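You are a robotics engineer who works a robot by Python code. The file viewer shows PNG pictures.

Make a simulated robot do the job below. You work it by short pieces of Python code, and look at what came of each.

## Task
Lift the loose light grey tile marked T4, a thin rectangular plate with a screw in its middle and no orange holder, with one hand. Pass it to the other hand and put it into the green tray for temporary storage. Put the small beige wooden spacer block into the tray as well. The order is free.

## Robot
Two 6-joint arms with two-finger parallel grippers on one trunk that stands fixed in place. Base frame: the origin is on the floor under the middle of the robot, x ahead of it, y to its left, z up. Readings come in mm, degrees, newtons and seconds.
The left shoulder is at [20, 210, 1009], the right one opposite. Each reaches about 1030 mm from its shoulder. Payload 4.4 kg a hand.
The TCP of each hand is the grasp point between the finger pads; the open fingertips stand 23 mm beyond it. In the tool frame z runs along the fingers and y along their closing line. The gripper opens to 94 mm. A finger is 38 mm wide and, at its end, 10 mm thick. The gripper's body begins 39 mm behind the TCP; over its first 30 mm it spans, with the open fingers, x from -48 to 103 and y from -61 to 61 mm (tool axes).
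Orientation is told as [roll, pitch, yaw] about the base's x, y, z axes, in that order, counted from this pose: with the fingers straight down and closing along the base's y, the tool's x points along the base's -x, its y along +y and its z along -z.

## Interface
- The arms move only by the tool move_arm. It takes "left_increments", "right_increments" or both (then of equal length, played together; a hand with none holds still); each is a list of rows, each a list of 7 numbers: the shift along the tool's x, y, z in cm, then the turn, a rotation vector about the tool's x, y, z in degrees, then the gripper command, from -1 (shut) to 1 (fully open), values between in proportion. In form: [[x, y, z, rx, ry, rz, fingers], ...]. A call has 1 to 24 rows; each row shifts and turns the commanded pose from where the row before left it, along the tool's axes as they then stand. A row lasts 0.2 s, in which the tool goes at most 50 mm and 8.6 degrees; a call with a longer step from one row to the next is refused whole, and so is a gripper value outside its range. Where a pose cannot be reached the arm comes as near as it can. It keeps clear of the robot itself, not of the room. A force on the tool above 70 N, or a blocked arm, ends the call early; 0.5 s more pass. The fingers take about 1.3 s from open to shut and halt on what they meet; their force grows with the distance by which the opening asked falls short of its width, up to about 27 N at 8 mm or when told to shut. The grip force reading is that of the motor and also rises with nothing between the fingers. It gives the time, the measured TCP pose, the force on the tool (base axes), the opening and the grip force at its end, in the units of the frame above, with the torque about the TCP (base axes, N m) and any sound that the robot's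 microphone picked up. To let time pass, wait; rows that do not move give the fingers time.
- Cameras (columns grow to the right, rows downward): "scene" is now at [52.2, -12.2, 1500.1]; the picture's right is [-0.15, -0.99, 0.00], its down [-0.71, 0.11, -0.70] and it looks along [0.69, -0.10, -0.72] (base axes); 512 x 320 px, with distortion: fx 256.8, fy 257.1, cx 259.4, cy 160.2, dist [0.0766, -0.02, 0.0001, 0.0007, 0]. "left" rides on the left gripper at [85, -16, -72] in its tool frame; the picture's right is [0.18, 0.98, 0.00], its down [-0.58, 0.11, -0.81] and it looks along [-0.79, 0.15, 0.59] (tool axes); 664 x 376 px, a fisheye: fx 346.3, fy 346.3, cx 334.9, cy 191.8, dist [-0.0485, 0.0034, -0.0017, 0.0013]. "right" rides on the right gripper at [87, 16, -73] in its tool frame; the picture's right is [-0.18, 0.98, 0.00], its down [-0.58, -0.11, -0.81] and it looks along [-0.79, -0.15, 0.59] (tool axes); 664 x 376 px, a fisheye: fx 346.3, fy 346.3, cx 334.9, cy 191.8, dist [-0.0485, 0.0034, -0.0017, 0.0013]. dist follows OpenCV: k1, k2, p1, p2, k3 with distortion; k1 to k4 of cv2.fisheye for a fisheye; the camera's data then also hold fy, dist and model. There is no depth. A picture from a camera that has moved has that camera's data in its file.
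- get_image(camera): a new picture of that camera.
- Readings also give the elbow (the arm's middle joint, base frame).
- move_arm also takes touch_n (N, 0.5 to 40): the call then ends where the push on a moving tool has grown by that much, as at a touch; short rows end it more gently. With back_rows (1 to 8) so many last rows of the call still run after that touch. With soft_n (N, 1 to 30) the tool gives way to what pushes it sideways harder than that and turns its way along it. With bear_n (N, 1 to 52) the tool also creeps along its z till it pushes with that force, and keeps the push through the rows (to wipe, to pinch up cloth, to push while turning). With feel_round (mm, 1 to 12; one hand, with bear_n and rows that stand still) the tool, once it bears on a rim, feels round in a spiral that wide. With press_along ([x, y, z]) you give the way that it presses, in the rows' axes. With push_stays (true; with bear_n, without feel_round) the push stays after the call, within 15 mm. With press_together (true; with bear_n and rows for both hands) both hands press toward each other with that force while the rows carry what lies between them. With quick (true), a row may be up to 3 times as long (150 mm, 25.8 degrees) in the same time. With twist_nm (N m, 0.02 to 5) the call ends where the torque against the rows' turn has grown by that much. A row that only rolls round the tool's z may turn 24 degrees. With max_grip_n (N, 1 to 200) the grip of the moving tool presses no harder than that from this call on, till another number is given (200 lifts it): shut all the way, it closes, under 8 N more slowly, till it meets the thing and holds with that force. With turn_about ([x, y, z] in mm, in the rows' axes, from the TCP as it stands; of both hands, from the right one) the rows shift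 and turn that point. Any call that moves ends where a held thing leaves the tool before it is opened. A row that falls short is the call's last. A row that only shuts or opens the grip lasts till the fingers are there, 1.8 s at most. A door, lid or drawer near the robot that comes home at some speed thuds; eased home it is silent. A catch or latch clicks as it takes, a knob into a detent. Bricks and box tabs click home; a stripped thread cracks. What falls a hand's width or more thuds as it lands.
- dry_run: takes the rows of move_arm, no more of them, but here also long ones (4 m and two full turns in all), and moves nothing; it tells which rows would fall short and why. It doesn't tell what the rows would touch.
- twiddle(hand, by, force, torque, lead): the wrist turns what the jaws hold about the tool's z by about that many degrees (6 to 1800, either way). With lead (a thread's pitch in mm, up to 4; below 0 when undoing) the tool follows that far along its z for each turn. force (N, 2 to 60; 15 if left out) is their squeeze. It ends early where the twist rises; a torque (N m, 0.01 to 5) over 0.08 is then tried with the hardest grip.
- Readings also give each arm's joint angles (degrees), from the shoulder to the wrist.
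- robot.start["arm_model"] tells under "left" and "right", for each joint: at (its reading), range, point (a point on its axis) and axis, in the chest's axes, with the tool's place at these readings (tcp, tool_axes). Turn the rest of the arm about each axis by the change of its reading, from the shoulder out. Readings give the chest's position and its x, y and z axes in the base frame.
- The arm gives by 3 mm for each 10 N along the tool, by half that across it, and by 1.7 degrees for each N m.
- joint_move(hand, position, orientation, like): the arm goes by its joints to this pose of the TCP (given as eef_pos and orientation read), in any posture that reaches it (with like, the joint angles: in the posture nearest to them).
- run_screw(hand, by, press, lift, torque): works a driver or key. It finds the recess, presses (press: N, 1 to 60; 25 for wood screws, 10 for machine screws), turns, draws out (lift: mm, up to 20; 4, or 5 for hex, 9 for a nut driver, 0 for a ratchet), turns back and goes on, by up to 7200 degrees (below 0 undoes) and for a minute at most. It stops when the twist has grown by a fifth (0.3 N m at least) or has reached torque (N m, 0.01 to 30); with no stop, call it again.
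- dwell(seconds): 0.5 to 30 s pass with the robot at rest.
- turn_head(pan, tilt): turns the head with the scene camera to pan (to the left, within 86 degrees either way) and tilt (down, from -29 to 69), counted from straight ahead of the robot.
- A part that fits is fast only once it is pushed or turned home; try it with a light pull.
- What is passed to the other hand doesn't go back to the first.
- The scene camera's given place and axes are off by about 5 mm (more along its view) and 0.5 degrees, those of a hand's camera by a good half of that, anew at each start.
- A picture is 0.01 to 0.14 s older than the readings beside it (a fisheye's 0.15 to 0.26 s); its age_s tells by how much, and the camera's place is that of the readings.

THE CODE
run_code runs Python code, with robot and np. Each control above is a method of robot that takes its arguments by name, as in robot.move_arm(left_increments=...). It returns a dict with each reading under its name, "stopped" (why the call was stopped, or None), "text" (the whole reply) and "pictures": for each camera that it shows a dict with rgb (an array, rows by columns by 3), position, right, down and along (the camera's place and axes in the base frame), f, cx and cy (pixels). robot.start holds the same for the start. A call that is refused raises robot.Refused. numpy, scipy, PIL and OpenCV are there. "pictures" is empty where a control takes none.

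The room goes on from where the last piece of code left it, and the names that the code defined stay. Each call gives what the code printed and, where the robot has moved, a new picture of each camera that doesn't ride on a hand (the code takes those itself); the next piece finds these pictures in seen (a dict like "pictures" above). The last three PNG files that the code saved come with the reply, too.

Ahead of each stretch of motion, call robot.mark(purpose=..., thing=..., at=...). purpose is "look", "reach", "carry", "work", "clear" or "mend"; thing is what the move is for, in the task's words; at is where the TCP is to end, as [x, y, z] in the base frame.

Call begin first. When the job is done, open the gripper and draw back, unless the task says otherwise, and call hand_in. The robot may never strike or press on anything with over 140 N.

Request:
begin()

```text
The code runs in /workdir/runs/start0.
time: 0.0
left_eef_pos: [661.8, 327.2, 1128.2]
left_orientation: [0.0, 0.1, -0.1]
left_contact_force: [0.4, -0.1, -0.1]
left_moment: [0.0, -0.01, -0.01]
left_width: 93.8
left_grasp_force: 0.1
left_joint angles: [-5.1, 29.8, 0.0, 80.4, -20.9, 72.8, 11.9]
left_elbow: [286.7, 317.3, 1380.7]
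right_eef_pos: [593.1, -229.8, 1181.9]
right_orientation: [0.0, 0.0, 0.0]
right_contact_force: [-0.4, 0.4, -0.3]
right_moment: [-0.02, -0.01, -0.02]
right_width: 94.0
right_grasp_force: 0.0
right_joint angles: [-16.5, 21.9, 0.0, 90.7, -20.0, 74.3, 23.1]
right_elbow: [223.5, -298.0, 1425.3]
chest position: [0.3, 0.5, 1008.4]
chest axes: [[1.0, 0.0, 0.0], [0.0, 1.0, 0.0], [0.0, 0.0, 1.0]]
head pan, tilt: [-8.4, 45.8]
at 0 s; pictures: scene
```

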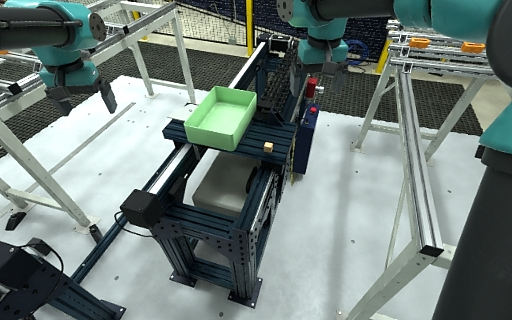

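```python
from PIL import Image
import cv2
print(robot.start.keys())
print(robot.start['arm_model'])
def save(p,name,s=2):
    im=Image.fromarray(p['rgb']); im=im.resize((im.width*s,im.height*s),Image.LANCZOS); im.save(name)
P={}
for c in ['scene','left','right']:
    r=robot.get_image(camera=c)
    P[c]=r['pictures'][c]
    print({k:v for k,v in P[c].items() if k!='rgb'})
    save(P[c],c+'.png',3 if c=='scene' else 2)
```

```text
dict_keys(['stopped', 'text', 'time', 'left_eef_pos', 'left_orientation', 'left_contact_force', 'left_moment', 'left_width', 'left_grasp_force', 'left_joint angles', 'left_elbow', 'right_eef_pos', 'right_orientation', 'right_contact_force', 'right_moment', 'right_width', 'right_grasp_force', 'right_joint angles', 'right_elbow', 'chest position', 'chest axes', 'head pan, tilt', 'pictures', 'arm_model'])
{'left': {'at': [-5.12, 29.78, 0.0, 80.43, -20.95, 72.76, 11.88], 'range': [[-129.0, 129.0], [-84.0, 118.0], [0.0, 0.0], [2.0, 147.0], [-164.0, 164.0], [-115.0, 115.0], [-172.0, 172.0]], 'point': [[20.0, 148.4, -167.7], [20.0, 209.6, 0.0], [89.4, 245.5, 116.5], [286.8, 319.4, 370.3], [411.7, 308.0, 371.8], [661.7, 327.5, 297.3], [661.7, 327.5, 227.3]], 'axis': [[0.0, 0.3429, 0.9394], [0.0892, 0.9356, -0.3415], [0.0, 0.0, 0.0], [0.0892, 0.9356, -0.3415], [-0.9347, 0.1971, 0.2958], [0.2063, 0.9785, 0.0], [-0.0007, 0.0002, 1.0]], 'slides': [False, False, False, False, False, False, False], 'tcp': [661.8, 327.4, 120.3], 'tool_axes': [[-1.0, 0.0005, -0.0007], [0.0005, 1.0, -0.0002], [0.0007, -0.0002, -1.0]]}, 'right': {'at': [-16.47, 21.86, 0.0, 90.69, -19.95, 74.31, 23.07], 'range': [[-129.0, 129.0], [-84.0, 118.0], [0.0, 0.0], [2.0, 147.0], [-164.0, 164.0], [-115.0, 115.0], [-172.0, 172.0]], 'point': [[20.0, -148.4, -167.7], [20.0, -209.6, 0.0], [70.1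, -240.4, 127.4], [223.4, -296.7, 414.0], [343.5, -260.8, 419.0], [594.3, -230.7, 350.9], [594.2, -230.6, 280.9]], 'axis': [[0.0, 0.3429, -0.9394], [-0.2836, 0.9008, 0.3288], [0.0, 0.0, 0.0], [-0.2836, 0.9008, 0.3288], [0.8857, 0.3775, -0.2704], [-0.392, 0.92, 0.0003], [-0.0001, 0.0003, -1.0]], 'slides': [False, False, False, False, False, False, False], 'tcp': [594.2, -230.6, 173.9], 'tool_axes': [[-1.0, -0.0002, 0.0001], [-0.0002, 1.0, 0.0003], [-0.0001, 0.0003, -1.0]]}}
{'position': array([  52.2,  -12.2, 1500.1]), 'right': array([-0.1467, -0.9892,  0.    ]), 'down': array([-0.7094,  0.1052, -0.6969]), 'along': array([ 0.6894, -0.1022, -0.7172]), 'f': 256.8, 'cx': 259.4, 'cy': 160.2, 'fy': 257.1, 'dist': array([ 0.0766, -0.02  ,  0.0001,  0.0007,  0.    ]), 'model': 'radial', 'age_s': 0.043}
{'position': array([ 576.6,  311.9, 1200.5]), 'right': array([-0.1844,  0.9829, -0.0011]), 'down': array([0.5798, 0.1097, 0.8074]), 'along': array([ 0.7936,  0.1482, -0.5901]), 'f': 346.3, 'cx': 334.9, 'cy': 191.8, 'fy': 346.3, 'dist': array([-0.0485,  0.0034, -0.0017,  0.0013]), 'model': 'fisheye', 'age_s': 0.254}
{'position': array([ 506.9, -213.9, 1254.9]), 'right': array([1.822e-01, 9.832e-01, 3.000e-04]), 'down': array([ 0.5813, -0.1079,  0.8065]), 'along': array([ 0.7931, -0.1467, -0.5912]), 'f': 346.3, 'cx': 334.9, 'cy': 191.8, 'fy': 346.3, 'dist': array([-0.0485,  0.0034, -0.0017,  0.0013]), 'model': 'fisheye', 'age_s': 0.205}
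at 0 s; pictures: scene.png, left.png, right.png
```

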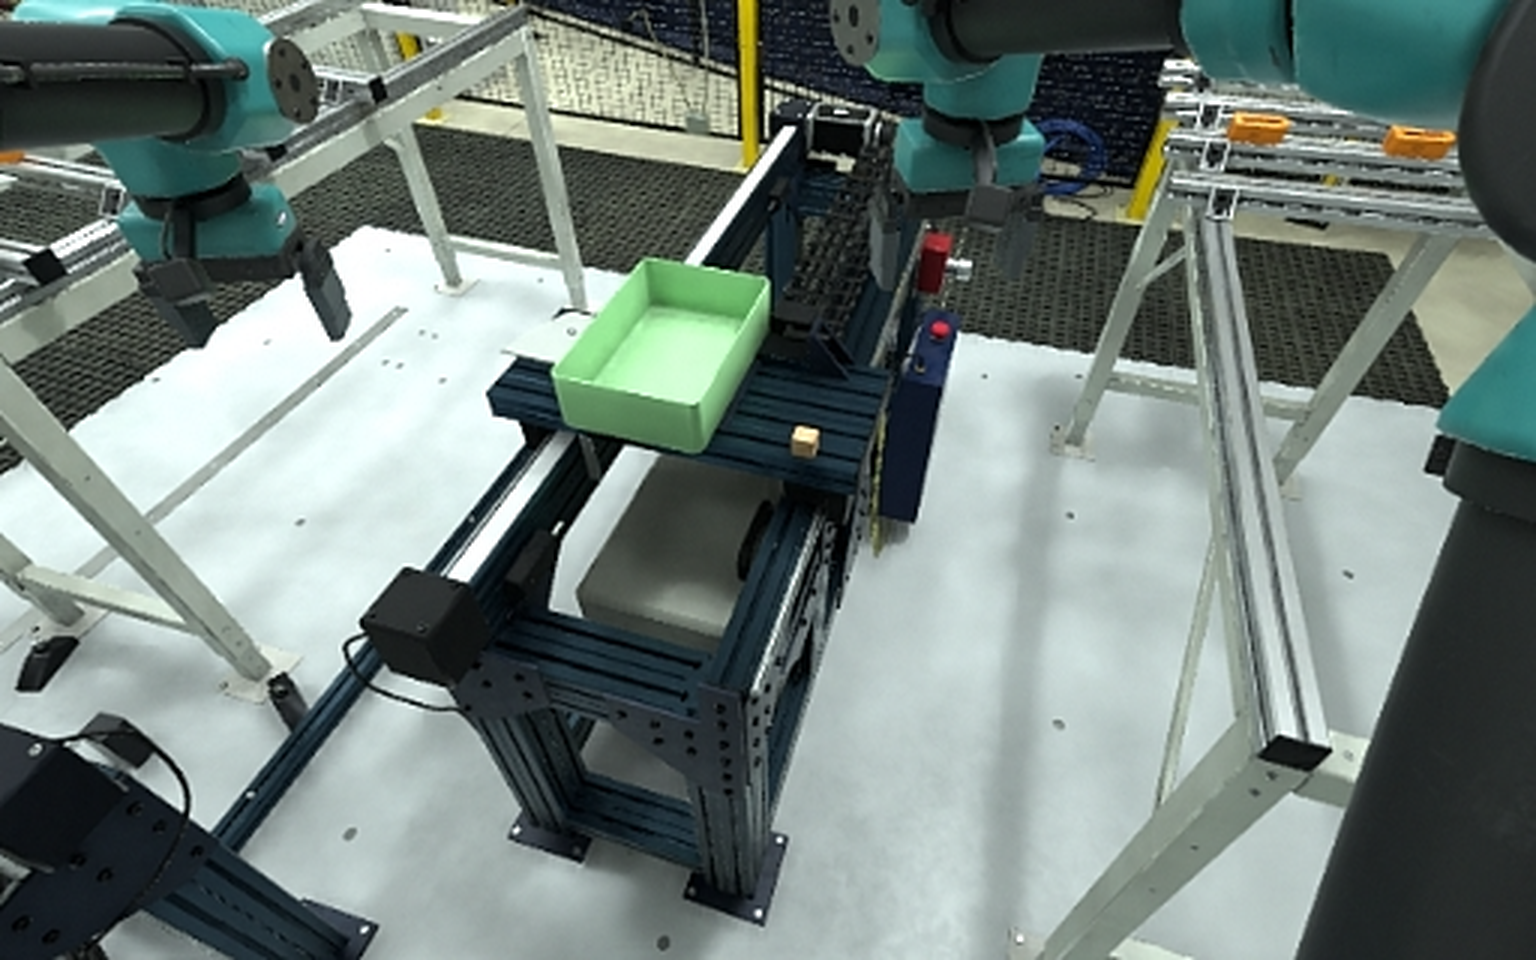

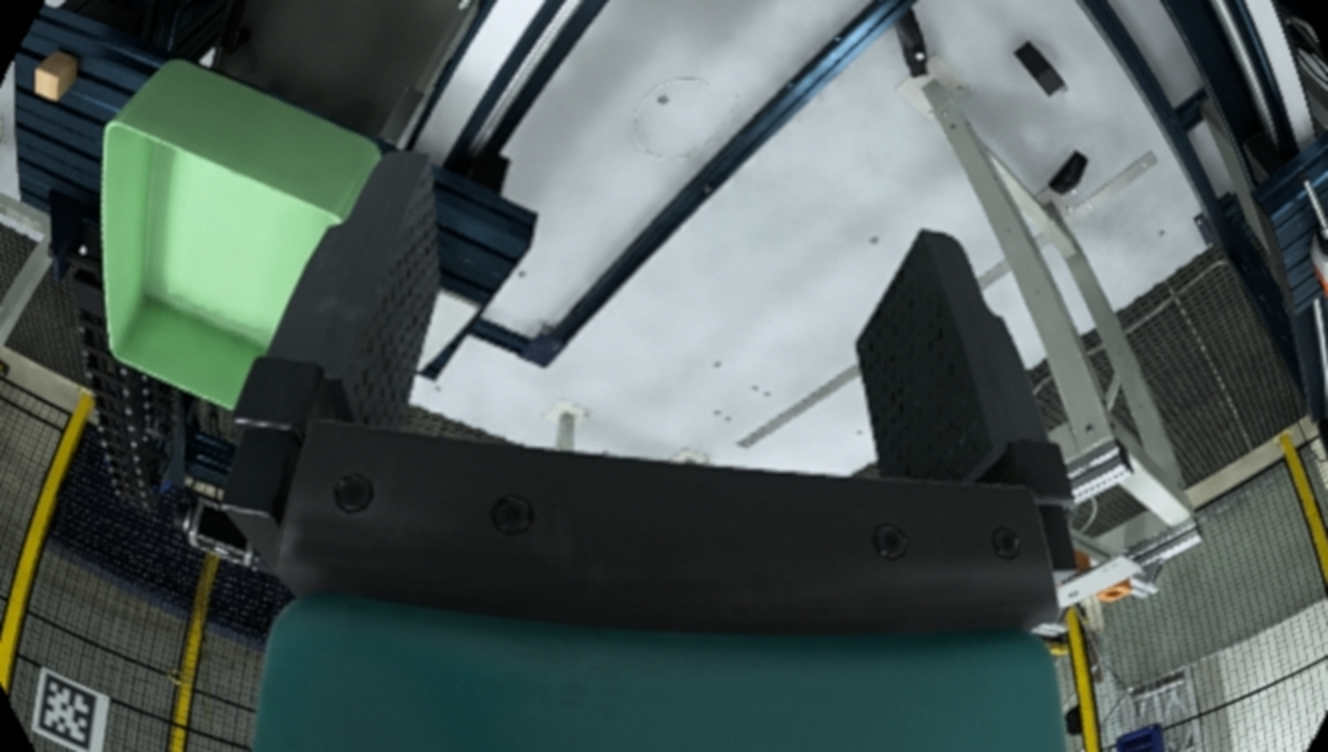

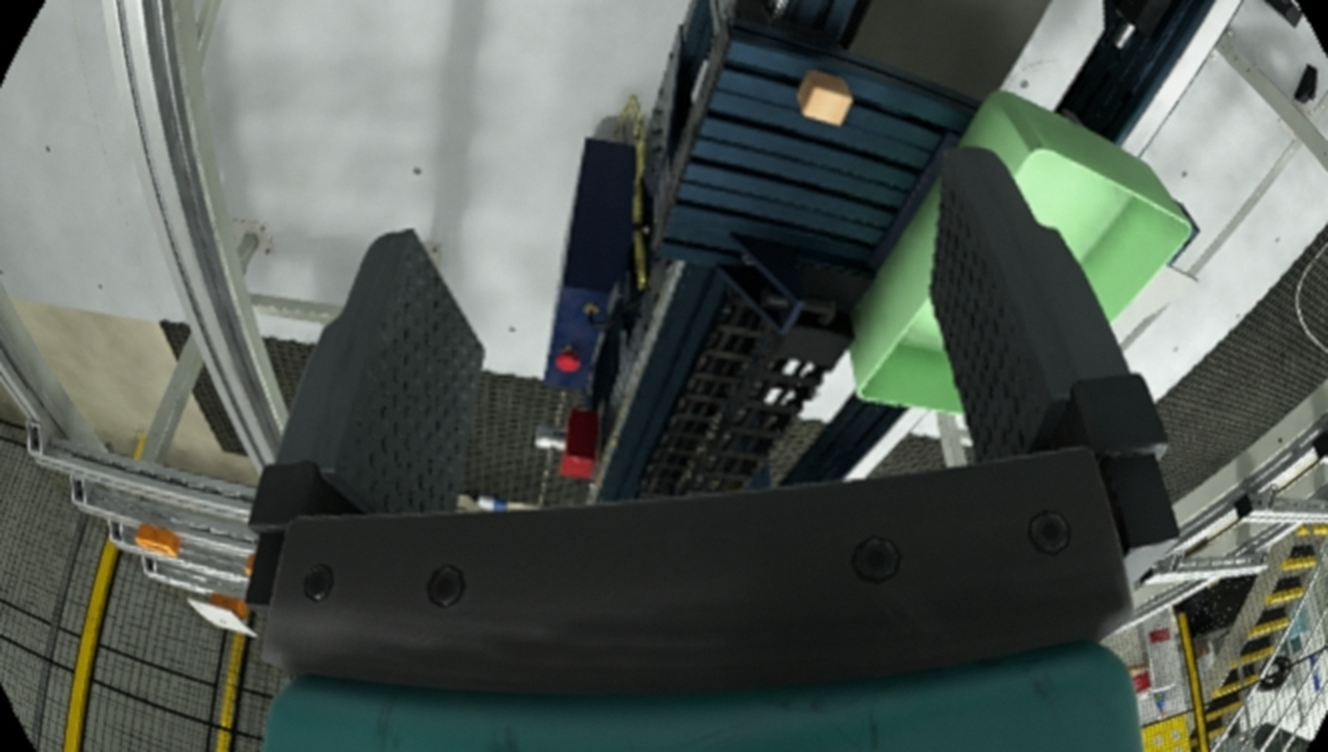

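```python
def crop(p,box,name,s=8,gamma=1.0):
    a=p['rgb'][box[1]:box[3],box[0]:box[2]].astype(float)/255
    a=(a**gamma*255).astype(np.uint8)
    im=Image.fromarray(a); im=im.resize((im.width*s,im.height*s),Image.BICUBIC); im.save(name)
def KD(p):
    K=np.array([[p['f'],0,p['cx']],[0,p.get('fy',p['f']),p['cy']],[0,0,1.]]); return K,np.array(p['dist'],float)
def ray(p,u,v):
    K,D=KD(p); pt=np.array([[[u,v]]],float)
    if p['model']=='fisheye': n=cv2.fisheye.undistortPoints(pt,K,D)[0,0]
    else: n=cv2.undistortPoints(pt,K,D)[0,0]
    d=n[0]*p['right']+n[1]*p['down']+p['along']; return np.array(p['position'],float),d/np.linalg.norm(d)
def proj(p,X):
    X=np.atleast_2d(np.array(X,float)); K,D=KD(p)
    R=np.array([p['right'],p['down'],p['along']]); C=(X-p['position'])@R.T
    if p['model']=='fisheye':
        r=np.hypot(C[:,0],C[:,1]); th=np.arctan2(r,C[:,2]); td=th*(1+D[0]*th**2+D[1]*th**4+D[2]*th**6+D[3]*th**8)
        return np.c_[K[0,0]*td*C[:,0]/r+K[0,2],K[1,1]*td*C[:,1]/r+K[1,2]]
    return cv2.projectPoints(C.reshape(-1,1,3),np.zeros(3),np.zeros(3),K,D)[0].reshape(-1,2)
def tri(obs):
    A=np.zeros((3,3));b=np.zeros(3);rs=[]
    for p,u,v in obs:
        o,d=ray(p,u,v);M=np.eye(3)-np.outer(d,d);A+=M;b+=M@o;rs.append((o,M))
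    X=np.linalg.solve(A,b); return X.round(1),[round(float(np.linalg.norm(M@(X-o))),1) for o,M in rs]
def onz(p,u,v,z):
    o,d=ray(p,u,v); return (o+d*(z-o[2])/d[2]).round(1)
crop(P['scene'],(150,70,310,170),'a.png',9)
crop(P['left'],(160,70,320,210),'b.png',7)
crop(P['right'],(500,50,660,210),'c.png',6)
```

```text
at 0 s; pictures: a.png, b.png, c.png
```

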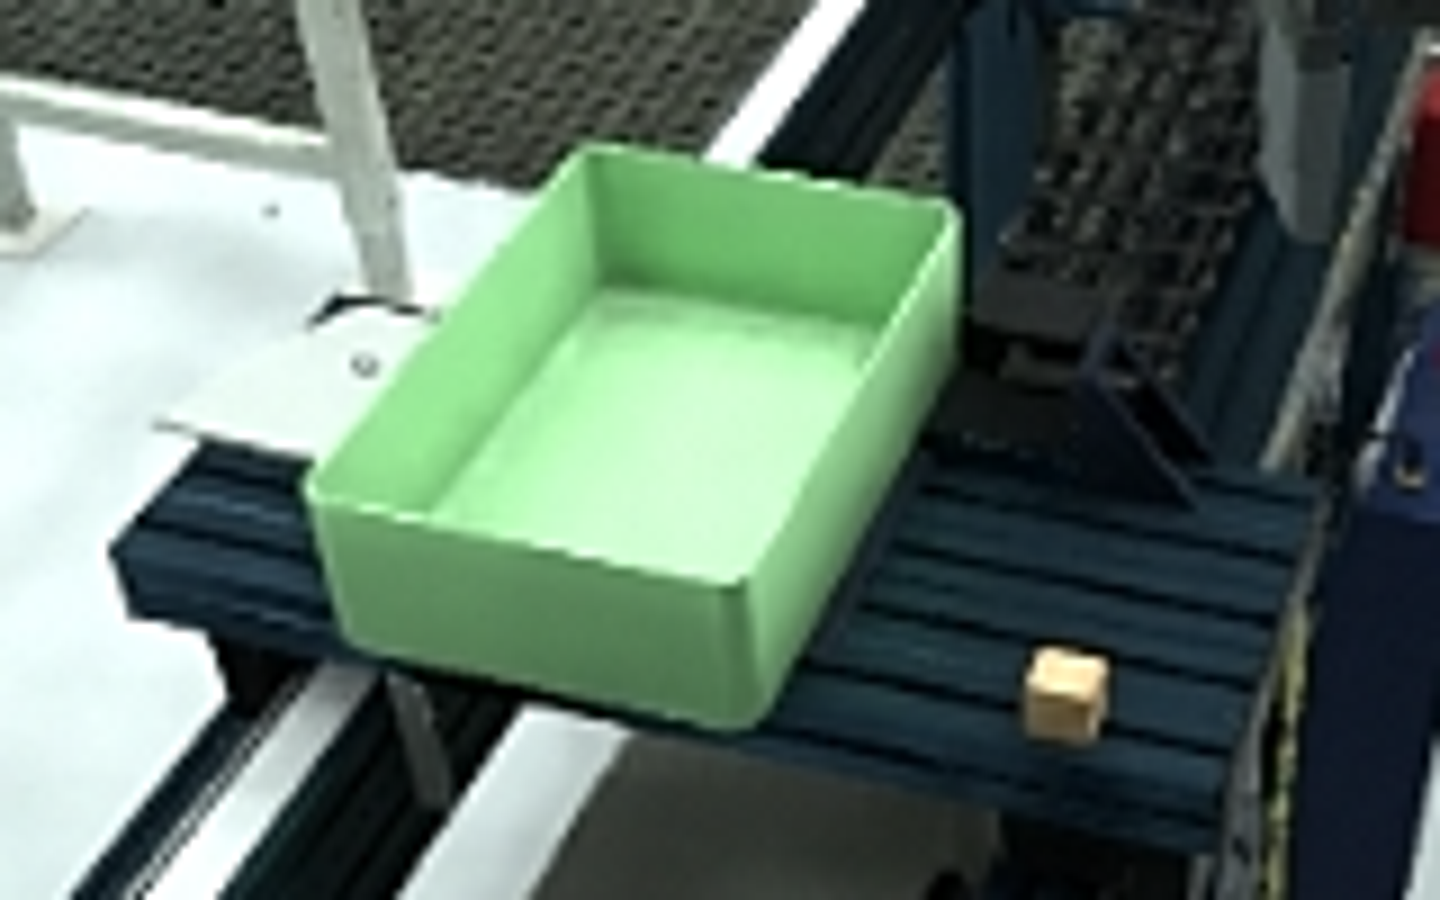

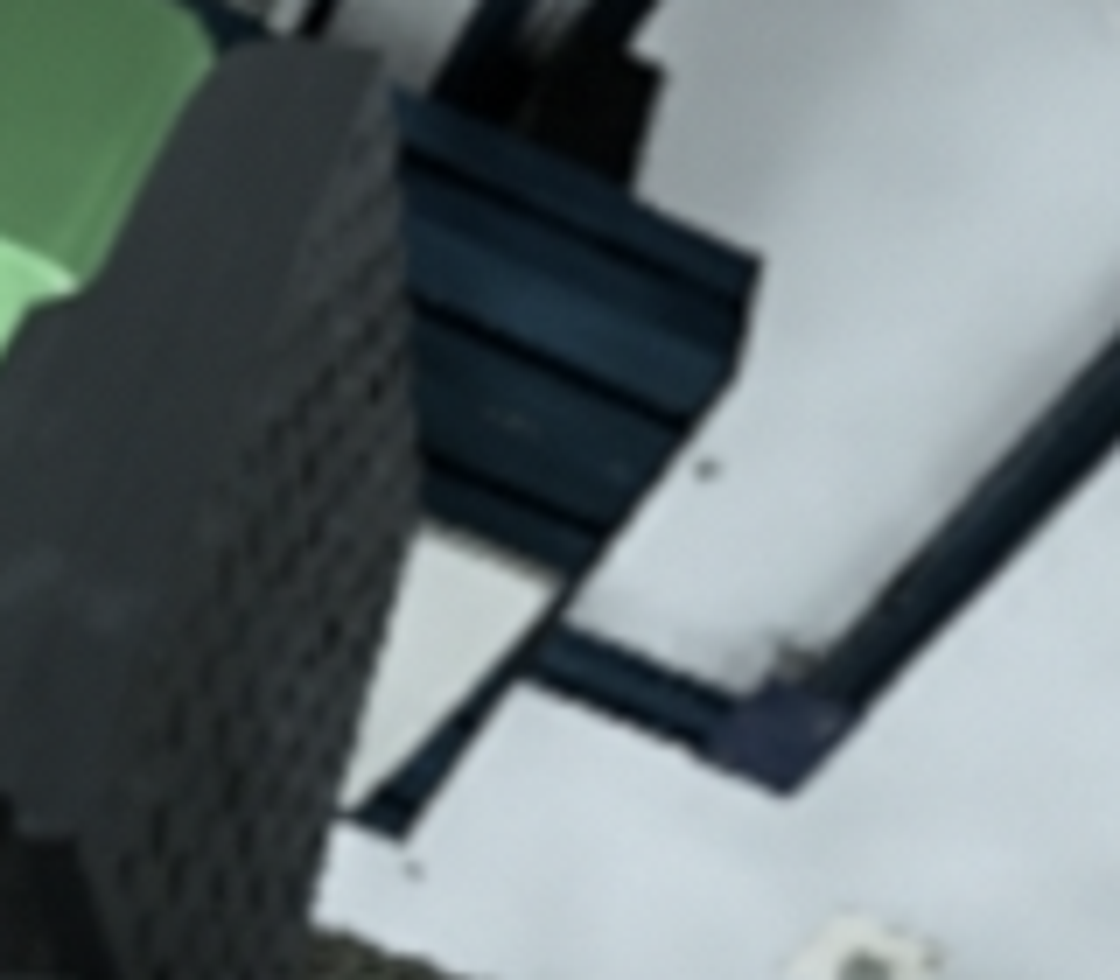

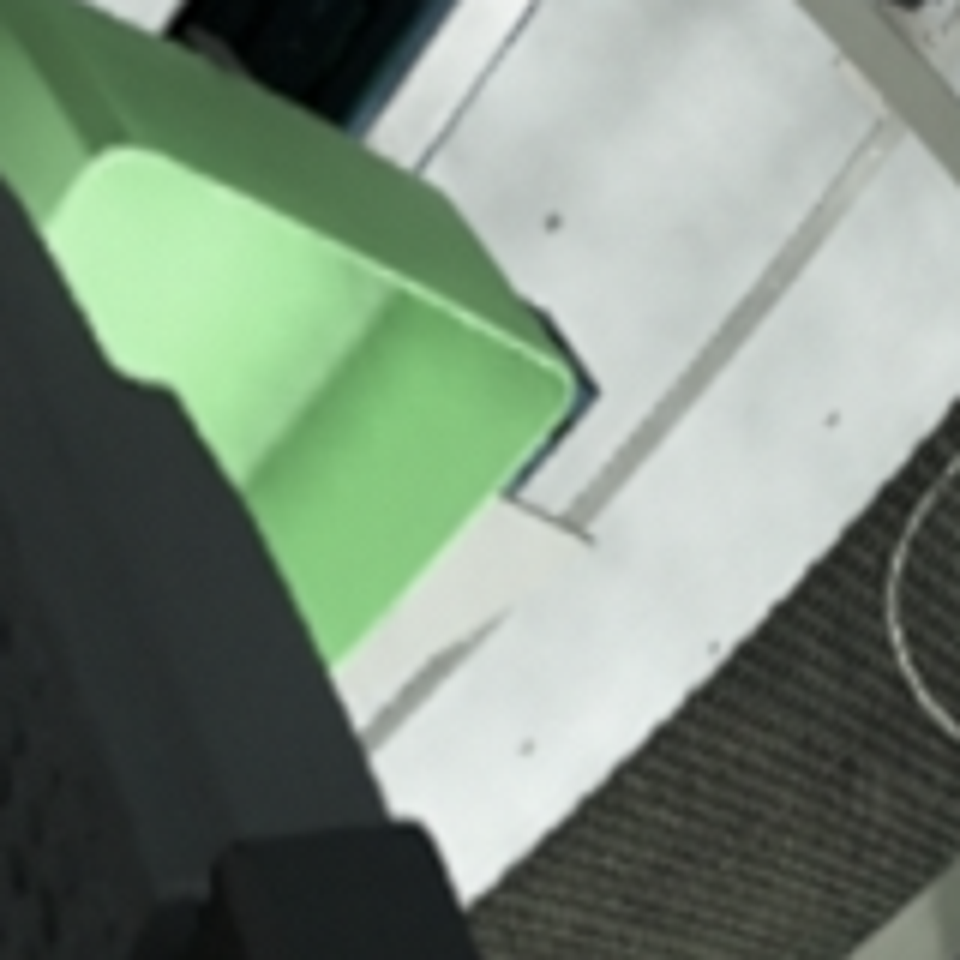

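```python
S,L,R=P['scene'],P['left'],P['right']
def cs(x,y): return (S,150+x/9-.5,70+y/9-.5)
def cl(x,y): return (L,160+x/7-.5,70+y/7-.5)
def cr(x,y): return (R,500+x/6-.5,50+y/6-.5)
def l2(x,y): return (L,x/2-.5,y/2-.5)
def r2(x,y): return (R,x/2-.5,y/2-.5)
print('tile corner',tri([cs(152,424),cl(565,587),cr(596,543)]))
print('beam corner top',tri([cs(110,548),cl(738,375),cr(598,392)]))
print('beam corner bot',tri([cs(131,615),cl(763,260)]))
print('beam far corner',tri([cs(335,293),cl(402,842)]))
print('block',tri([cs(1067,692),l2(56,76),r2(825,98)]))
print('tray nr top',tri([cs(745,588),l2(108,124),r2(1035,150)]))
print('tray nl top',tri([cs(307,492),l2(342,222),r2(1191,230)]))
print('tray fr top',tri([cs(957,203),l2(112,355),r2(860,398)]))
print('tray nr bot',tri([cs(748,730),l2(172,60),r2(997,91)]))
crop(S,(160,92,210,132),'a.png',24,2.5)
crop(L,(0,10,80,70),'b.png',14)
crop(R,(380,20,450,80),'c.png',14)
```

```text
tile corner (array([959.9, 239.3, 864.1]), [4.4, 2.5, 3.3])
beam corner top (array([944. , 269.2, 809.1]), [3.3, 2.4, 4.0])
beam corner bot (array([950.1, 270.2, 765.7]), [0.8, 0.8])
beam far corner (array([1150.7,  175.7,  804.5]), [2.4, 2.4])
block (array([ 775.1, -150.5,  815.7]), [4.6, 2.3, 4.4])
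tray nr top (array([775.6, -15.7, 894.4]), [4.2, 3.1, 4.1])
tray nl top (array([852.8, 158. , 900. ]), [3.9, 2.1, 2.9])
tray fr top (array([1035.8, -138.2,  899.9]), [5.0, 2.7, 3.1])
tray nr bot (array([776.6, -12.2, 813.6]), [3.2, 2.5, 3.6])
at 0 s; pictures: a.png, b.png, c.png
```

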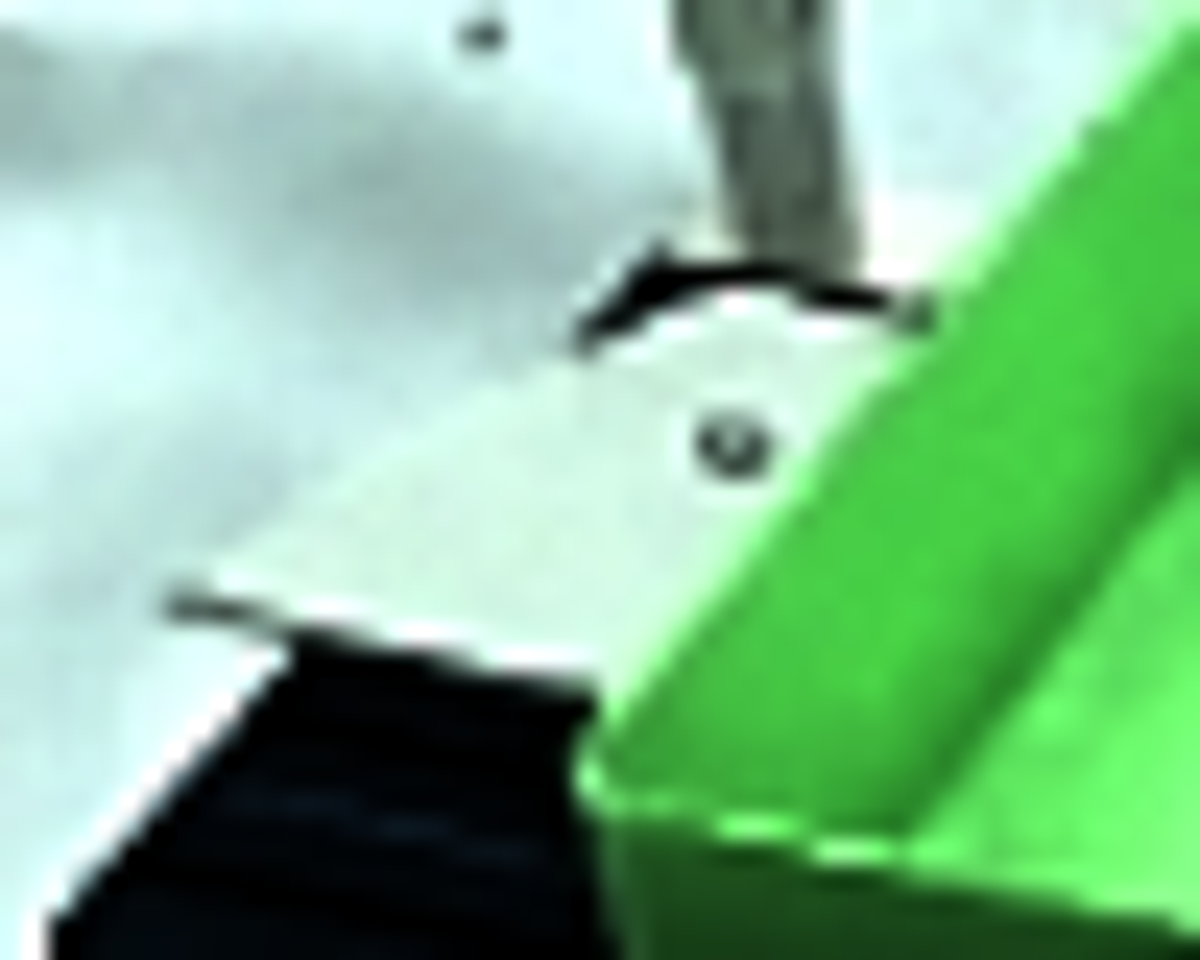

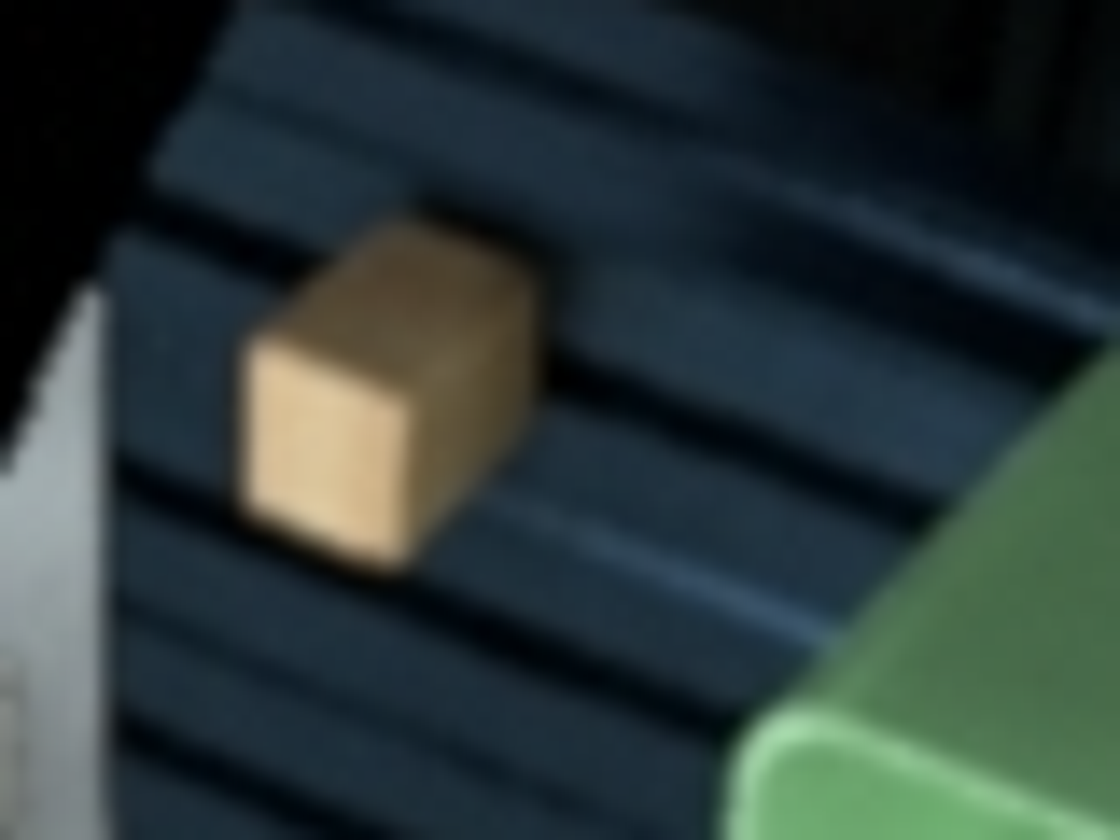

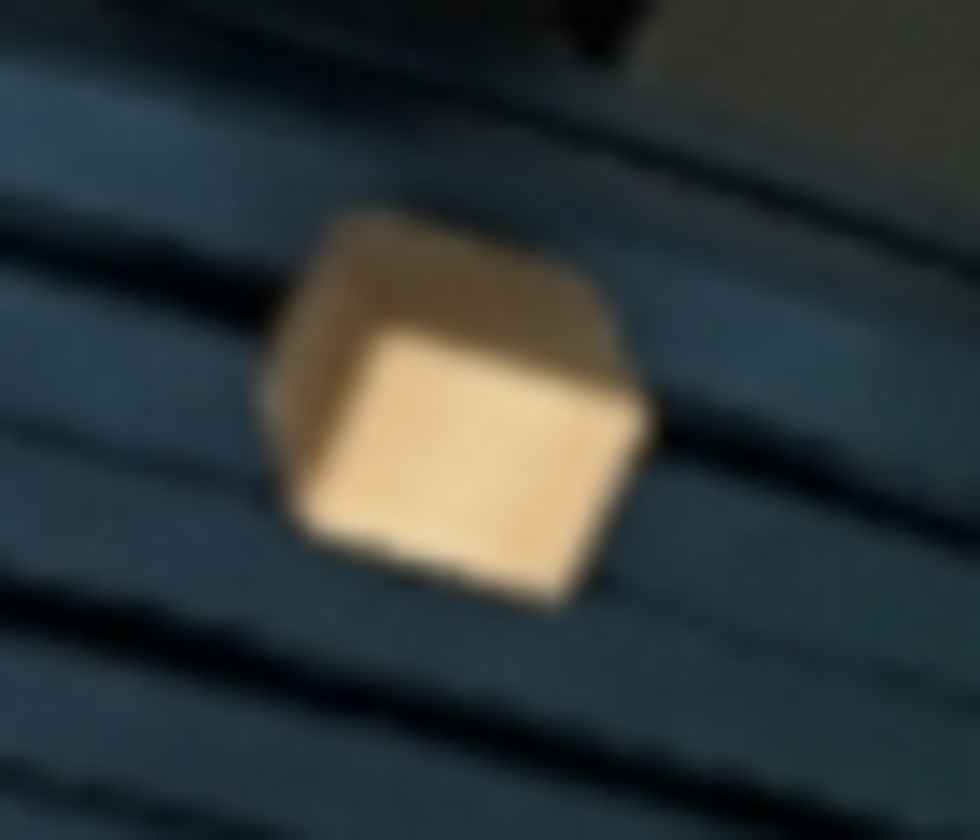

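```python
def s24(x,y): return (S,160+x/24-.5,92+y/24-.5)
def plane(a,b):
    o,d1=ray(*a);_,d2=ray(*b);n=np.cross(d1,d2);return n/np.linalg.norm(n)
def ldir(pl):
    return np.linalg.svd(np.array(pl))[2][-1].round(3)
print('left edge',ldir([plane(s24(170,600),s24(720,292)),plane(cl(565,587),cl(350,810))]))
print('near edge',ldir([plane(s24(170,605),s24(600,690)),plane(cl(565,587),cl(420,530)),plane(cr(596,543),cr(510,497))]))
print('far corner',tri([s24(740,288),cl(348,812)]))
for z in (864,850,835,820): print(z,onz(*s24(735,445),z),onz(*s24(600,690),z),onz(*s24(740,288),z),onz(*cl(348,812),z))
def lb(x,y): return (L,x/14-.5,10+y/14-.5)
def rb(x,y): return (R,380+x/14-.5,20+y/14-.5)
for a,b in [((247,338),(380,330)),((412,398),(655,405)),((402,572),(562,608)),((243,512),(297,522)),((405,215),(345,212)),((545,275),(585,272))]:
    print(tri([lb(*a),rb(*b)]))
print('tile corner',tri([cl(565,587),cr(596,543)]))
print('beam corner top',tri([cl(738,375),cr(598,392)]))
print('tray nr top',tri([l2(108,124),r2(1035,150)]))
print('tray nl top',tri([l2(342,222),r2(1191,230)]))
print('tray fr top',tri([l2(112,355),r2(860,398)]))
print('tray fl', onz(*cs(585,147),898))
```

```text
left edge [-0.869  0.414  0.271]
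near edge [-0.463 -0.885  0.056]
far corner (array([1142.7,  159.4,  801. ]), [1.8, 1.8])
864 [998.3 143.3 864. ] [929.9 163.1 864. ] [1047.5  144.   864. ] [1050.9  184.1  864. ]
850 [1019.1  146.7  850. ] [949.2 166.9 850. ] [1069.4  147.5  850. ] [1070.7  178.8  850. ]
835 [1041.4  150.4  835. ] [969.9 171.1 835. ] [1092.9  151.1  835. ] [1091.8  173.1  835. ]
820 [1063.7  154.   820. ] [990.6 175.2 820. ] [1116.3  154.8  820. ] [1112.9  167.4  820. ]
(array([ 756.4, -157.7,  827.4]), [2.5, 2.5])
(array([ 768.8, -129.4,  827. ]), [2.7, 2.7])
(array([ 792.3, -140.4,  827.9]), [2.2, 2.2])
(array([ 779.2, -167.8,  828. ]), [2.9, 2.9])
(array([ 758.6, -156.4,  797.2]), [2.6, 2.6])
(array([ 769.3, -130.9,  798.2]), [3.6, 3.6])
tile corner (array([959.7, 241.6, 862.7]), [1.7, 1.7])
beam corner top (array([944.1, 270.9, 807.4]), [2.8, 2.8])
tray nr top (array([775.3, -12.7, 894.8]), [2.6, 2.6])
tray nl top (array([852.3, 160.2, 899.1]), [1.4, 1.4])
tray fr top (array([1034.1, -135.2,  899.5]), [1.0, 1.0])
tray fl [1121.3   33.5  898. ]
at 0 s; pictures: none, as the robot has not moved
```

```python
from scipy.spatial.transform import Rotation as Rot, Slerp
from scipy.optimize import least_squares
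from scipy.interpolate import PchipInterpolator, CubicSpline
R0=np.diag([-1.,1,-1])
def RfromO(o): return Rot.from_euler('xyz',o,degrees=True).as_matrix()@R0
def OfromR(M): return Rot.from_matrix(M@R0.T).as_euler('xyz',degrees=True).round(1)
st=dict(robot.start)
def upd(r):
    for k,v in r.items():
        if k!='pictures': st[k]=v
def pose(h): return np.array(st[h+'_eef_pos'],float),RfromO(st[h+'_orientation'])
AM=robot.start['arm_model'];CH=np.array(robot.start['chest position'])
def fk(h,q,allp=False):
    m=AM[h];T=np.eye(4);pts=[]
    for i in range(7):
        a=np.array(m['axis'][i]);p=np.array(m['point'][i])
        pts.append(T[:3,:3]@p+T[:3,3]+CH)
        if np.linalg.norm(a)<.5: continue
        Ri=Rot.from_rotvec(a/np.linalg.norm(a)*np.radians(q[i]-m['at'][i])).as_matrix()
        Ti=np.eye(4);Ti[:3,:3]=Ri;Ti[:3,3]=p-Ri@p;T=T@Ti
    X=T[:3,:3]@np.array(m['tcp'])+T[:3,3]+CH;M=T[:3,:3]@np.array(m['tool_axes']).T
    return (X,M,pts) if allp else (X,M)
IDX=[0,1,3,4,5,6]
def ik(h,X,M,q0):
    rg=np.array(AM[h]['range'])[IDX]
    def f(x):
        q=np.zeros(7);q[IDX]=x;Y,N=fk(h,q)
        return np.r_[Y-X,200*Rot.from_matrix(N@M.T).as_rotvec()]
    s=least_squares(f,np.clip(np.array(q0,float)[IDX],rg[:,0]+.01,rg[:,1]-.01),bounds=(rg[:,0],rg[:,1]))
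    q=np.zeros(7);q[IDX]=s.x;return q,np.linalg.norm(s.fun)
def Rzx(z,x):
    z=np.array(z,float);z/=np.linalg.norm(z);x=np.array(x,float);x-=z*(x@z);x/=np.linalg.norm(x);return np.c_[x,np.cross(z,x),z]
def gcmd(w): return float(np.clip(w/47-1,-1,1))
def plan(start,wps,g0,vmax=40,wmax=7.5,n=None,ramp=0.25):
    """wps: list of (X,M,width); smooth path through them"""
    Xs=np.array([start[0]]+[w[0] for w in wps],float);Ms=[start[1]]+[w[1] for w in wps];gs=[g0]+[w[2] for w in wps]
    d=[max(np.linalg.norm(Xs[i+1]-Xs[i])/vmax,np.degrees(Rot.from_matrix(Ms[i].T@Ms[i+1]).magnitude())/wmax,1e-3) for i in range(len(wps))]
    s=np.r_[0,np.cumsum(d)]
    Q=Rot.from_matrix(np.array(Ms)).as_quat()
    for i in range(1,len(Q)):
        if Q[i]@Q[i-1]<0:Q[i]*=-1
    fx=PchipInterpolator(s,Xs);fq=PchipInterpolator(s,Q)
    N=n or max(2,int(np.ceil(s[-1]/(1-ramp))))
    while True:
        t=(np.arange(N)+.5)/N;v=np.minimum(1,np.minimum(t,1-t)/ramp);ss=np.r_[0,np.cumsum(v)]/v.sum()*s[-1];ss[-1]=s[-1]
        out=[(fx(a),Rot.from_quat(fq(a)).as_matrix(),float(np.interp(a,s,gs))) for a in ss]
        rows=torows(out)
        if all(np.linalg.norm(r[:3])<4.9 and np.linalg.norm(r[3:6])<8.5 for r in rows): return rows,out
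        N+=1
def torows(out):
    rows=[]
    for a,b in zip(out[:-1],out[1:]):
        rows.append([*map(float,a[1].T@(b[0]-a[0])/10),*map(float,Rot.from_matrix(a[1].T@b[1]).as_rotvec(degrees=True)),gcmd(b[2])])
    return rows
def check(h,out,q=None,every=3):
    q=np.array(st[h+'_joint angles'] if q is None else q,float)
    for i,(X,M,g) in enumerate(out):
        q2,e=ik(h,X,M,q);dq=np.abs(q2-q).max();q=q2
        if i%every==0 or i==len(out)-1 or e>1 or dq>15:
            pts=fk(h,q,True)[2];print(i,X.round(),q.round(),'err %.1f dq %.0f'%(e,dq),'elb',pts[3].round(),'wr',pts[5].round())
    return q
np.set_printoptions(suppress=True,linewidth=160)
ya=np.radians(-25);U=np.array([np.cos(ya),np.sin(ya),0]);N_=np.array([-np.sin(ya),np.cos(ya),0]);Z=np.array([0,0,1.])
def fwd(th,x): return Rzx(U*np.cos(np.radians(th))-Z*np.sin(np.radians(th)),x)
print('LEFT');rows,o=plan(pose('left'),[(np.array([940,200,862.]),fwd(16,N_),50)],94);q=check('left',o)
rows,o=plan(o[-1],[(np.array([650,95,1080.]),Rzx([0,-1,0],[1,0,0]),50)],94);q=check('left',o,q)
print('RIGHT');rows,o=plan(pose('right'),[(np.array([774,-149,830.]),RfromO([0,0,-25]),50)],94);q=check('right',o)
rows,o=plan(o[-1],[(780*U+374*N_+845*Z,RfromO([0,0,-115]),50)],94);q=check('right',o,q)
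rows,o=plan(o[-1],[(np.array([650,-95,1080.]),Rzx([0,1,0],[-1,0,0]),50)],94);q=check('right',o,q)
rows,o=plan(o[-1],[(810*U+440*N_+920*Z,fwd(32,N_),50)],94);q=check('right',o,q)
```

```text
761.  282. 1034.] [ -5.  37.   0.  94. -56.  34.  10.] err 0.0 dq 10 elb [ 331.  306. 1347.] wr [ 679.  259. 1189.]
11 [ 793.  267. 1003.] [ -1.  40.   0.  98. -87.  22.  26.] err 0.0 dq 18 elb [ 350.  320. 1324.] wr [ 683.  250. 1140.]
12 [809. 260. 987.] [   2.   42.    0.   97. -110.   18.   40.] err 0.0 dq 23 elb [ 362.  332. 1307.] wr [ 686.  248. 1114.]
13 [825. 253. 972.] [   5.   44.    0.   94. -135.   15.   55.] err 0.0 dq 24 elb [ 375.  344. 1285.] wr [ 692.  248. 1088.]
14 [841. 245. 957.] [   7.   47.    0.   89. -160.   12.   72.] err 0.0 dq 25 elb [ 390.  352. 1261.] wr [ 699.  250. 1061.]
15 [857. 238. 941.] [   7.   51.    0.   85. -164.   13.   70.] err 14.0 dq 4 elb [ 405.  346. 1241.] wr [ 713.  242. 1043.]
16 [873. 230. 926.] [   7.   54.    0.   81. -164.   13.   64.] err 30.2 dq 5 elb [ 419.  337. 1221.] wr [ 730.  232. 1028.]
17 [890. 223. 910.] [   6.   57.    0.   77. -164.   12.   59.] err 45.7 dq 5 elb [ 432.  328. 1200.] wr [ 748.  224. 1013.]
18 [905. 216. 896.] [   6.   60.    0.   72. -164.   10.   54.] err 59.5 dq 5 elb [ 444.  319. 1178.] wr [765. 217. 999.]
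19 [918. 210. 883.] [   6.   63.    0.   67. -164.    8.   50.] err 69.9 dq 5 elb [ 454.  312. 1158.] wr [781. 213. 988.]
20 [927. 206. 874.] [   6.   65.    0.   63. -164.    6.   47.] err 77.4 dq 4 elb [ 461.  306. 1140.] wr [793. 210. 980.]
21 [934. 203. 867.] [   6.   67.    0.   60. -164.    4.   44.] err 82.4 dq 3 elb [ 465.  301. 1127.] wr [802. 208. 974.]
22 [939. 201. 863.] [   6.   68.    0.   58. -164.    2.   43.] err 85.2 dq 2 elb [ 468.  298. 1118.] wr [808. 208. 970.]
23 [940. 200. 862.] [   6.   69.    0.   57. -164.    2.   43.] err 86.1 dq 1 elb [ 469.  297. 1115.] wr [810. 207. 969.]
0 [940. 200. 862.] [   6.   69.    0.   57. -164.    2.   43.] err 86.1 dq 0 elb [ 469.  297. 1115.] wr [810. 207. 969.]
1 [935. 198. 865.] [   6.   68.    0.   58. -164.    2.   42.] err 89.0 dq 1 elb [ 467.  298. 1123.] wr [806. 207. 974.]
2 [922. 193. 876.] [   5.   65.    0.   62. -164.    1.   41.] err 97.3 dq 4 elb [ 461.  301. 1143.] wr [796. 204. 990.]
3 [899. 185. 893.] [   4.   61.    0.   67. -164.   -1.   39.] err 110.9 dq 5 elb [ 449.  305. 1174.] wr [ 780.  201. 1015.]
4 [869. 174. 915.] [  5.  58.   0.  85. -62. -41. -69.] err 0.0 dq 109 elb [ 438.  314. 1195.] wr [738. 287. 953.]
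6 [810. 153. 960.] [  6.  52.   0.  94. -77. -51. -63.] err 0.0 dq 7 elb [ 413.  335. 1234.] wr [708. 295. 987.]
9 [ 721.  121. 1027.] [  6.  45.   0. 101. -95. -65. -57.] err 0.0 dq 5 elb [ 377.  351. 1279.] wr [ 674.  291. 1038.]
12 [ 655.   97. 1077.] [   5.   40.    0.  106. -105.  -75.  -55.] err 0.0 dq 2 elb [ 352.  350. 1309.] wr [ 652.  274. 1077.]
13 [ 650.   95. 1080.] [   5.   40.    0.  106. -105.  -76.  -55.] err 0.0 dq 1 elb [ 350.  350. 1312.] wr [ 650.  272. 1080.]
RIGHT
0 [ 593. -230. 1182.] [-17.  22.   0.  91. -20.  74.  23.] err 0.0 dq 0 elb [ 223. -297. 1423.] wr [ 593. -230. 1359.]
3 [ 615. -220. 1139.] [-15.  26.   0.  92. -21.  70.  27.] err 0.0 dq 3 elb [ 251. -288. 1410.] wr [ 615. -220. 1316.]
6 [ 666. -197. 1039.] [-13.  36.   0.  90. -23.  61.  35.] err 0.0 dq 4 elb [ 321. -265. 1365.] wr [ 667. -197. 1216.]
9 [ 718. -174.  939.] [-11.  48.   0.  84. -24.  55.  43.] err 0.0 dq 4 elb [ 388. -239. 1299.] wr [ 718. -174. 1116.]
12 [ 764. -153.  849.] [ -9.  60.   0.  73. -25.  53.  49.] err 0.0 dq 3 elb [ 440. -212. 1220.] wr [ 764. -153. 1026.]
14 [ 774. -149.  830.] [ -9.  63.   0.  70. -25.  53.  50.] err 0.0 dq 1 elb [ 449. -206. 1200.] wr [ 774. -149. 1007.]
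0 [ 774. -149.  830.] [ -9.  63.   0.  70. -25.  53.  50.] err 0.0 dq 0 elb [ 449. -206. 1200.] wr [ 774. -149. 1007.]
3 [ 783. -134.  831.] [-10.  64.   0.  67. -24.  55.  58.] err 0.0 dq 4 elb [ 452. -194. 1192.] wr [ 783. -134. 1008.]
6 [804. -96. 835.] [-13.  69.   0.  58. -23.  60.  79.] err 0.0 dq 8 elb [ 460. -162. 1165.] wr [ 804.  -96. 1012.]
9 [827. -57. 839.] [-15.  75.   0.  45. -21.  67. 102.] err 0.0 dq 7 elb [ 467. -125. 1124.] wr [ 827.  -57. 1016.]
12 [850. -17. 842.] [-17.  89.   0.  15. -19.  82. 121.] err 2.7 dq 15 elb [ 468.  -70. 1027.] wr [ 846.  -18. 1019.]
13 [856.  -6. 844.] [-18.  89.   0.  15. -20.  81. 128.] err 9.5 dq 7 elb [ 467.  -65. 1027.] wr [ 844.   -8. 1020.]
14 [861.   3. 844.] [-18.  89.   0.  15. -20.  80. 133.] err 14.4 dq 5 elb [ 465.  -61. 1028.] wr [ 843.   -2. 1021.]
15 [864.   8. 845.] [-18.  89.   0.  15. -20.  80. 136.] err 17.4 dq 3 elb [ 465.  -59. 1028.] wr [ 842.    2. 1021.]
16 [865.   9. 845.] [-18.  89.   0.  15. -20.  79. 137.] err 18.4 dq 1 elb [ 464.  -58. 1028.] wr [ 841.    4. 1021.]
0 [865.   9. 845.] [-18.  89.   0.  15. -20.  79. 137.] err 18.4 dq 0 elb [ 464.  -58. 1028.] wr [ 841.    4. 1021.]
1 [864.   9. 846.] [-18.  89.   0.  15. -20.  79. 137.] err 16.9 dq 0 elb [ 464.  -58. 1029.] wr [ 841.    3. 1022.]
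2 [861.   8. 849.] [-18.  89.   0.  15. -19.  80. 136.] err 12.4 dq 1 elb [ 465.  -59. 1030.] wr [ 842.    1. 1025.]
3 [857.   5. 854.] [-18.  88.   0.  15. -19.  80. 134.] err 5.0 dq 2 elb [ 465.  -61. 1033.] wr [ 842.   -2. 1030.]
4 [850.   2. 861.] [-18.  81.   0.  30. -18.  71. 134.] err 0.0 dq 15 elb [ 465.  -82. 1089.] wr [ 836.   -8. 1037.]
6 [832.  -7. 881.] [-18.  69.   0.  54. -18.  52. 130.] err 0.0 dq 10 elb [ 450. -123. 1177.] wr [ 799.  -33. 1053.]
9 [798. -23. 919.] [-16.  57.   0.  74.  -7.  29. 107.] err 0.0 dq 11 elb [ 416. -177. 1258.] wr [ 736.  -87. 1072.]
10 [786. -29. 931.] [-15.  54.   0.  78.   3.  24.  92.] err 0.0 dq 15 elb [ 407. -192. 1274.] wr [ 717. -106. 1075.]
11 [775. -35. 944.] [-14.  51.   0.  79.  18.  23.  72.] err 0.0 dq 20 elb [ 399. -210. 1286.] wr [ 701. -126. 1076.]
12 [763. -40. 956.] [-12.  49.   0.  80.  34.  25.  50.] err 0.0 dq 21 elb [ 393. -229. 1293.] wr [ 687. -146. 1076.]
13 [752. -46. 969.] [-10.  48.   0.  81.  48.  28.  31.] err 0.0 dq 19 elb [ 388. -248. 1298.] wr [ 676. -165. 1075.]
14 [740. -51. 981.] [-7. 46.  0. 82. 58. 33. 16.] err 0.0 dq 15 elb [ 383. -266. 1301.] wr [ 667. -183. 1073.]
15 [729. -57. 994.] [-5. 45.  0. 83. 65. 39.  4.] err 0.0 dq 12 elb [ 379. -280. 1302.] wr [ 660. -200. 1071.]
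18 [ 694.  -73. 1031.] [ -1.  43.   0.  84.  72.  58. -18.] err 0.0 dq 6 elb [ 371. -310. 1304.] wr [ 651. -241. 1069.]
21 [ 665.  -88. 1064.] [  1.  42.   0.  83.  73.  73. -29.] err 0.0 dq 4 elb [ 365. -323. 1306.] wr [ 650. -264. 1074.]
24 [ 651.  -95. 1079.] [  1.  42.   0.  83.  73.  79. -33.] err 0.0 dq 1 elb [ 362. -326. 1308.] wr [ 650. -272. 1079.]
25 [ 650.  -95. 1080.] [  1.  42.   0.  83.  73.  80. -33.] err 0.0 dq 0 elb [ 362. -326. 1309.] wr [ 650. -272. 1080.]
0 [ 650.  -95. 1080.] [  1.  42.   0.  83.  73.  80. -33.] err 0.0 dq 0 elb [ 362. -326. 1309.] wr [ 650. -272. 1080.]
3 [ 665.  -87. 1071.] [  1.  42.   0.  84.  75.  74. -33.] err 0.0 dq 3 elb [ 364. -324. 1306.] wr [ 649. -263. 1074.]
6 [ 708.  -63. 1046.] [ -1.  44.   0.  85.  85.  57. -35.] err 0.0 dq 7 elb [ 372. -311. 1302.] wr [ 643. -226. 1061.]
9 [ 759.  -34. 1015.] [ -4.  46.   0.  86. 106.  35. -44.] err 0.0 dq 9 elb [ 386. -286. 1292.] wr [ 640. -159. 1052.]
11 [794. -14. 995.] [ -6.  50.   0.  86. 137.  24. -68.] err 0.0 dq 18 elb [ 402. -266. 1275.] wr [ 649. -102. 1047.]
12 [811.  -5. 985.] [ -7.  52.   0.  87. 161.  24. -88.] err 0.0 dq 24 elb [ 412. -253. 1264.] wr [ 658.  -71. 1045.]
13 [828.   5. 975.] [ -7.  55.   0.  83. 164.  20. -88.] err 22.2 dq 4 elb [ 422. -244. 1248.] wr [ 678.  -61. 1040.]
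14 [845.  14. 964.] [ -7.  57.   0.  77. 164.  15. -85.] err 46.5 dq 6 elb [ 433. -234. 1231.] wr [ 701.  -54. 1036.]
15 [862.  24. 954.] [ -8.  60.   0.  71. 164.   9. -82.] err 69.2 dq 7 elb [ 443. -223. 1211.] wr [ 725.  -45. 1034.]
16 [879.  34. 944.] [-20.  67.   0.  54.  88. -34.   2.] err 0.0 dq 84 elb [ 440. -115. 1197.] wr [ 725.   54. 1029.]
18 [905.  48. 929.] [-21.  76.   0.  36. 101. -45. -10.] err 0.0 dq 9 elb [ 455.  -80. 1131.] wr [ 762.   97. 1020.]
21 [920.  56. 920.] [-21.  85.   0.  18. 108. -53. -20.] err 0.0 dq 3 elb [ 460.  -54. 1067.] wr [ 784.  120. 1014.]
at 0 s; pictures: none, as the robot has not moved
```

```python
def unz(u,n,z): return u*U+n*N_+z*Z
def toun(X): X=np.array(X,float); return np.array([X@U,X@N_,X[2]]).round(1)
CAM={}
for h,p in (('left',L),('right',R)):
    X,M=pose(h);CAM[h]=(M.T@(p['position']-X),M.T@p['right'],M.T@p['down'],M.T@p['along'])
def vcam(h,X,M):
    p=dict(P[h]);c=CAM[h];p.update(position=X+M@c[0],right=M@c[1],down=M@c[2],along=M@c[3]);return p
c0=np.array([960,240,863.]);tl=fwd(16,N_)[:,2]
tile=np.array([c0,c0+200*tl,c0+200*tl-100*N_,c0-100*N_])
print([toun(t) for t in tile])
q0=np.array(st['left_joint angles'])
print(toun(pose('left')[0]))
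for tgt in [unz(700,590,885),unz(775,580,860)]:
    q1,e=ik('left',tgt,fwd(16,N_),[5,65,0,70,-45,-35,-75]);print(q1.round(),e)
q1,e=ik('left',unz(700,590,885),fwd(16,N_),[5,65,0,70,-45,-35,-75])
for t in np.linspace(0,1,11):
    X,M=fk('left',q0+(q1-q0)*t);print(round(t,1),X.round(),OfromR(M),proj(vcam('left',X,M),tile).round().tolist())
```

```text
[array([768.6, 623.2, 863. ]), array([960.9, 623.2, 807.9]), array([960.9, 523.2, 807.9]), array([768.6, 523.2, 863. ])]
[ 461.5  576.2 1128.2]
[  5.  59.   0.  83. -41. -34. -84.] 7.411140591341211e-13
[  3.  69.   0.  66. -45. -28. -77.] 2.2840737556500675e-13
0.0 [ 662.  328. 1129.] [-0.1  0.   0. ] [[239.0, 151.0], [207.0, 186.0], [162.0, 168.0], [178.0, 126.0]]
0.1 [ 701.  325. 1096.] [  1.1  -7.4 -10.5] [[271.0, 126.0], [246.0, 163.0], [195.0, 151.0], [200.0, 108.0]]
0.2 [ 737.  321. 1065.] [  4.6 -14.2 -21.9] [[296.0, 101.0], [280.0, 139.0], [224.0, 135.0], [214.0, 94.0]]
0.3 [ 770.  316. 1036.] [ 10.5 -19.8 -34.3] [[314.0, 77.0], [309.0, 115.0], [248.0, 120.0], [222.0, 86.0]]
0.4 [ 800.  309. 1010.] [ 18.5 -23.6 -47.8] [[324.0, 57.0], [332.0, 89.0], [268.0, 105.0], [224.0, 84.0]]
0.5 [826. 300. 985.] [ 28.1 -25.1 -61.9] [[328.0, 41.0], [349.0, 64.0], [285.0, 92.0], [226.0, 91.0]]
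0.6 [847. 290. 961.] [ 38.3 -24.1 -75.8] [[329.0, 30.0], [361.0, 37.0], [299.0, 78.0], [229.0, 104.0]]
0.7 [864. 278. 940.] [ 48.4 -20.7 -88.6] [[329.0, 23.0], [367.0, 10.0], [311.0, 64.0], [239.0, 121.0]]
0.8 [876. 265. 920.] [ 57.8 -15.2 -99.6] [[331.0, 18.0], [366.0, -18.0], [319.0, 49.0], [257.0, 137.0]]
0.9 [883. 252. 902.] [  66.2   -8.1 -108.5] [[336.0, 9.0], [357.0, -46.0], [323.0, 31.0], [281.0, 148.0]]
1.0 [884. 239. 885.] [  74.    0. -115.] [[343.0, -8.0], [339.0, -73.0], [321.0, 12.0], [310.0, 147.0]]
at 0 s; pictures: none, as the robot has not moved
```

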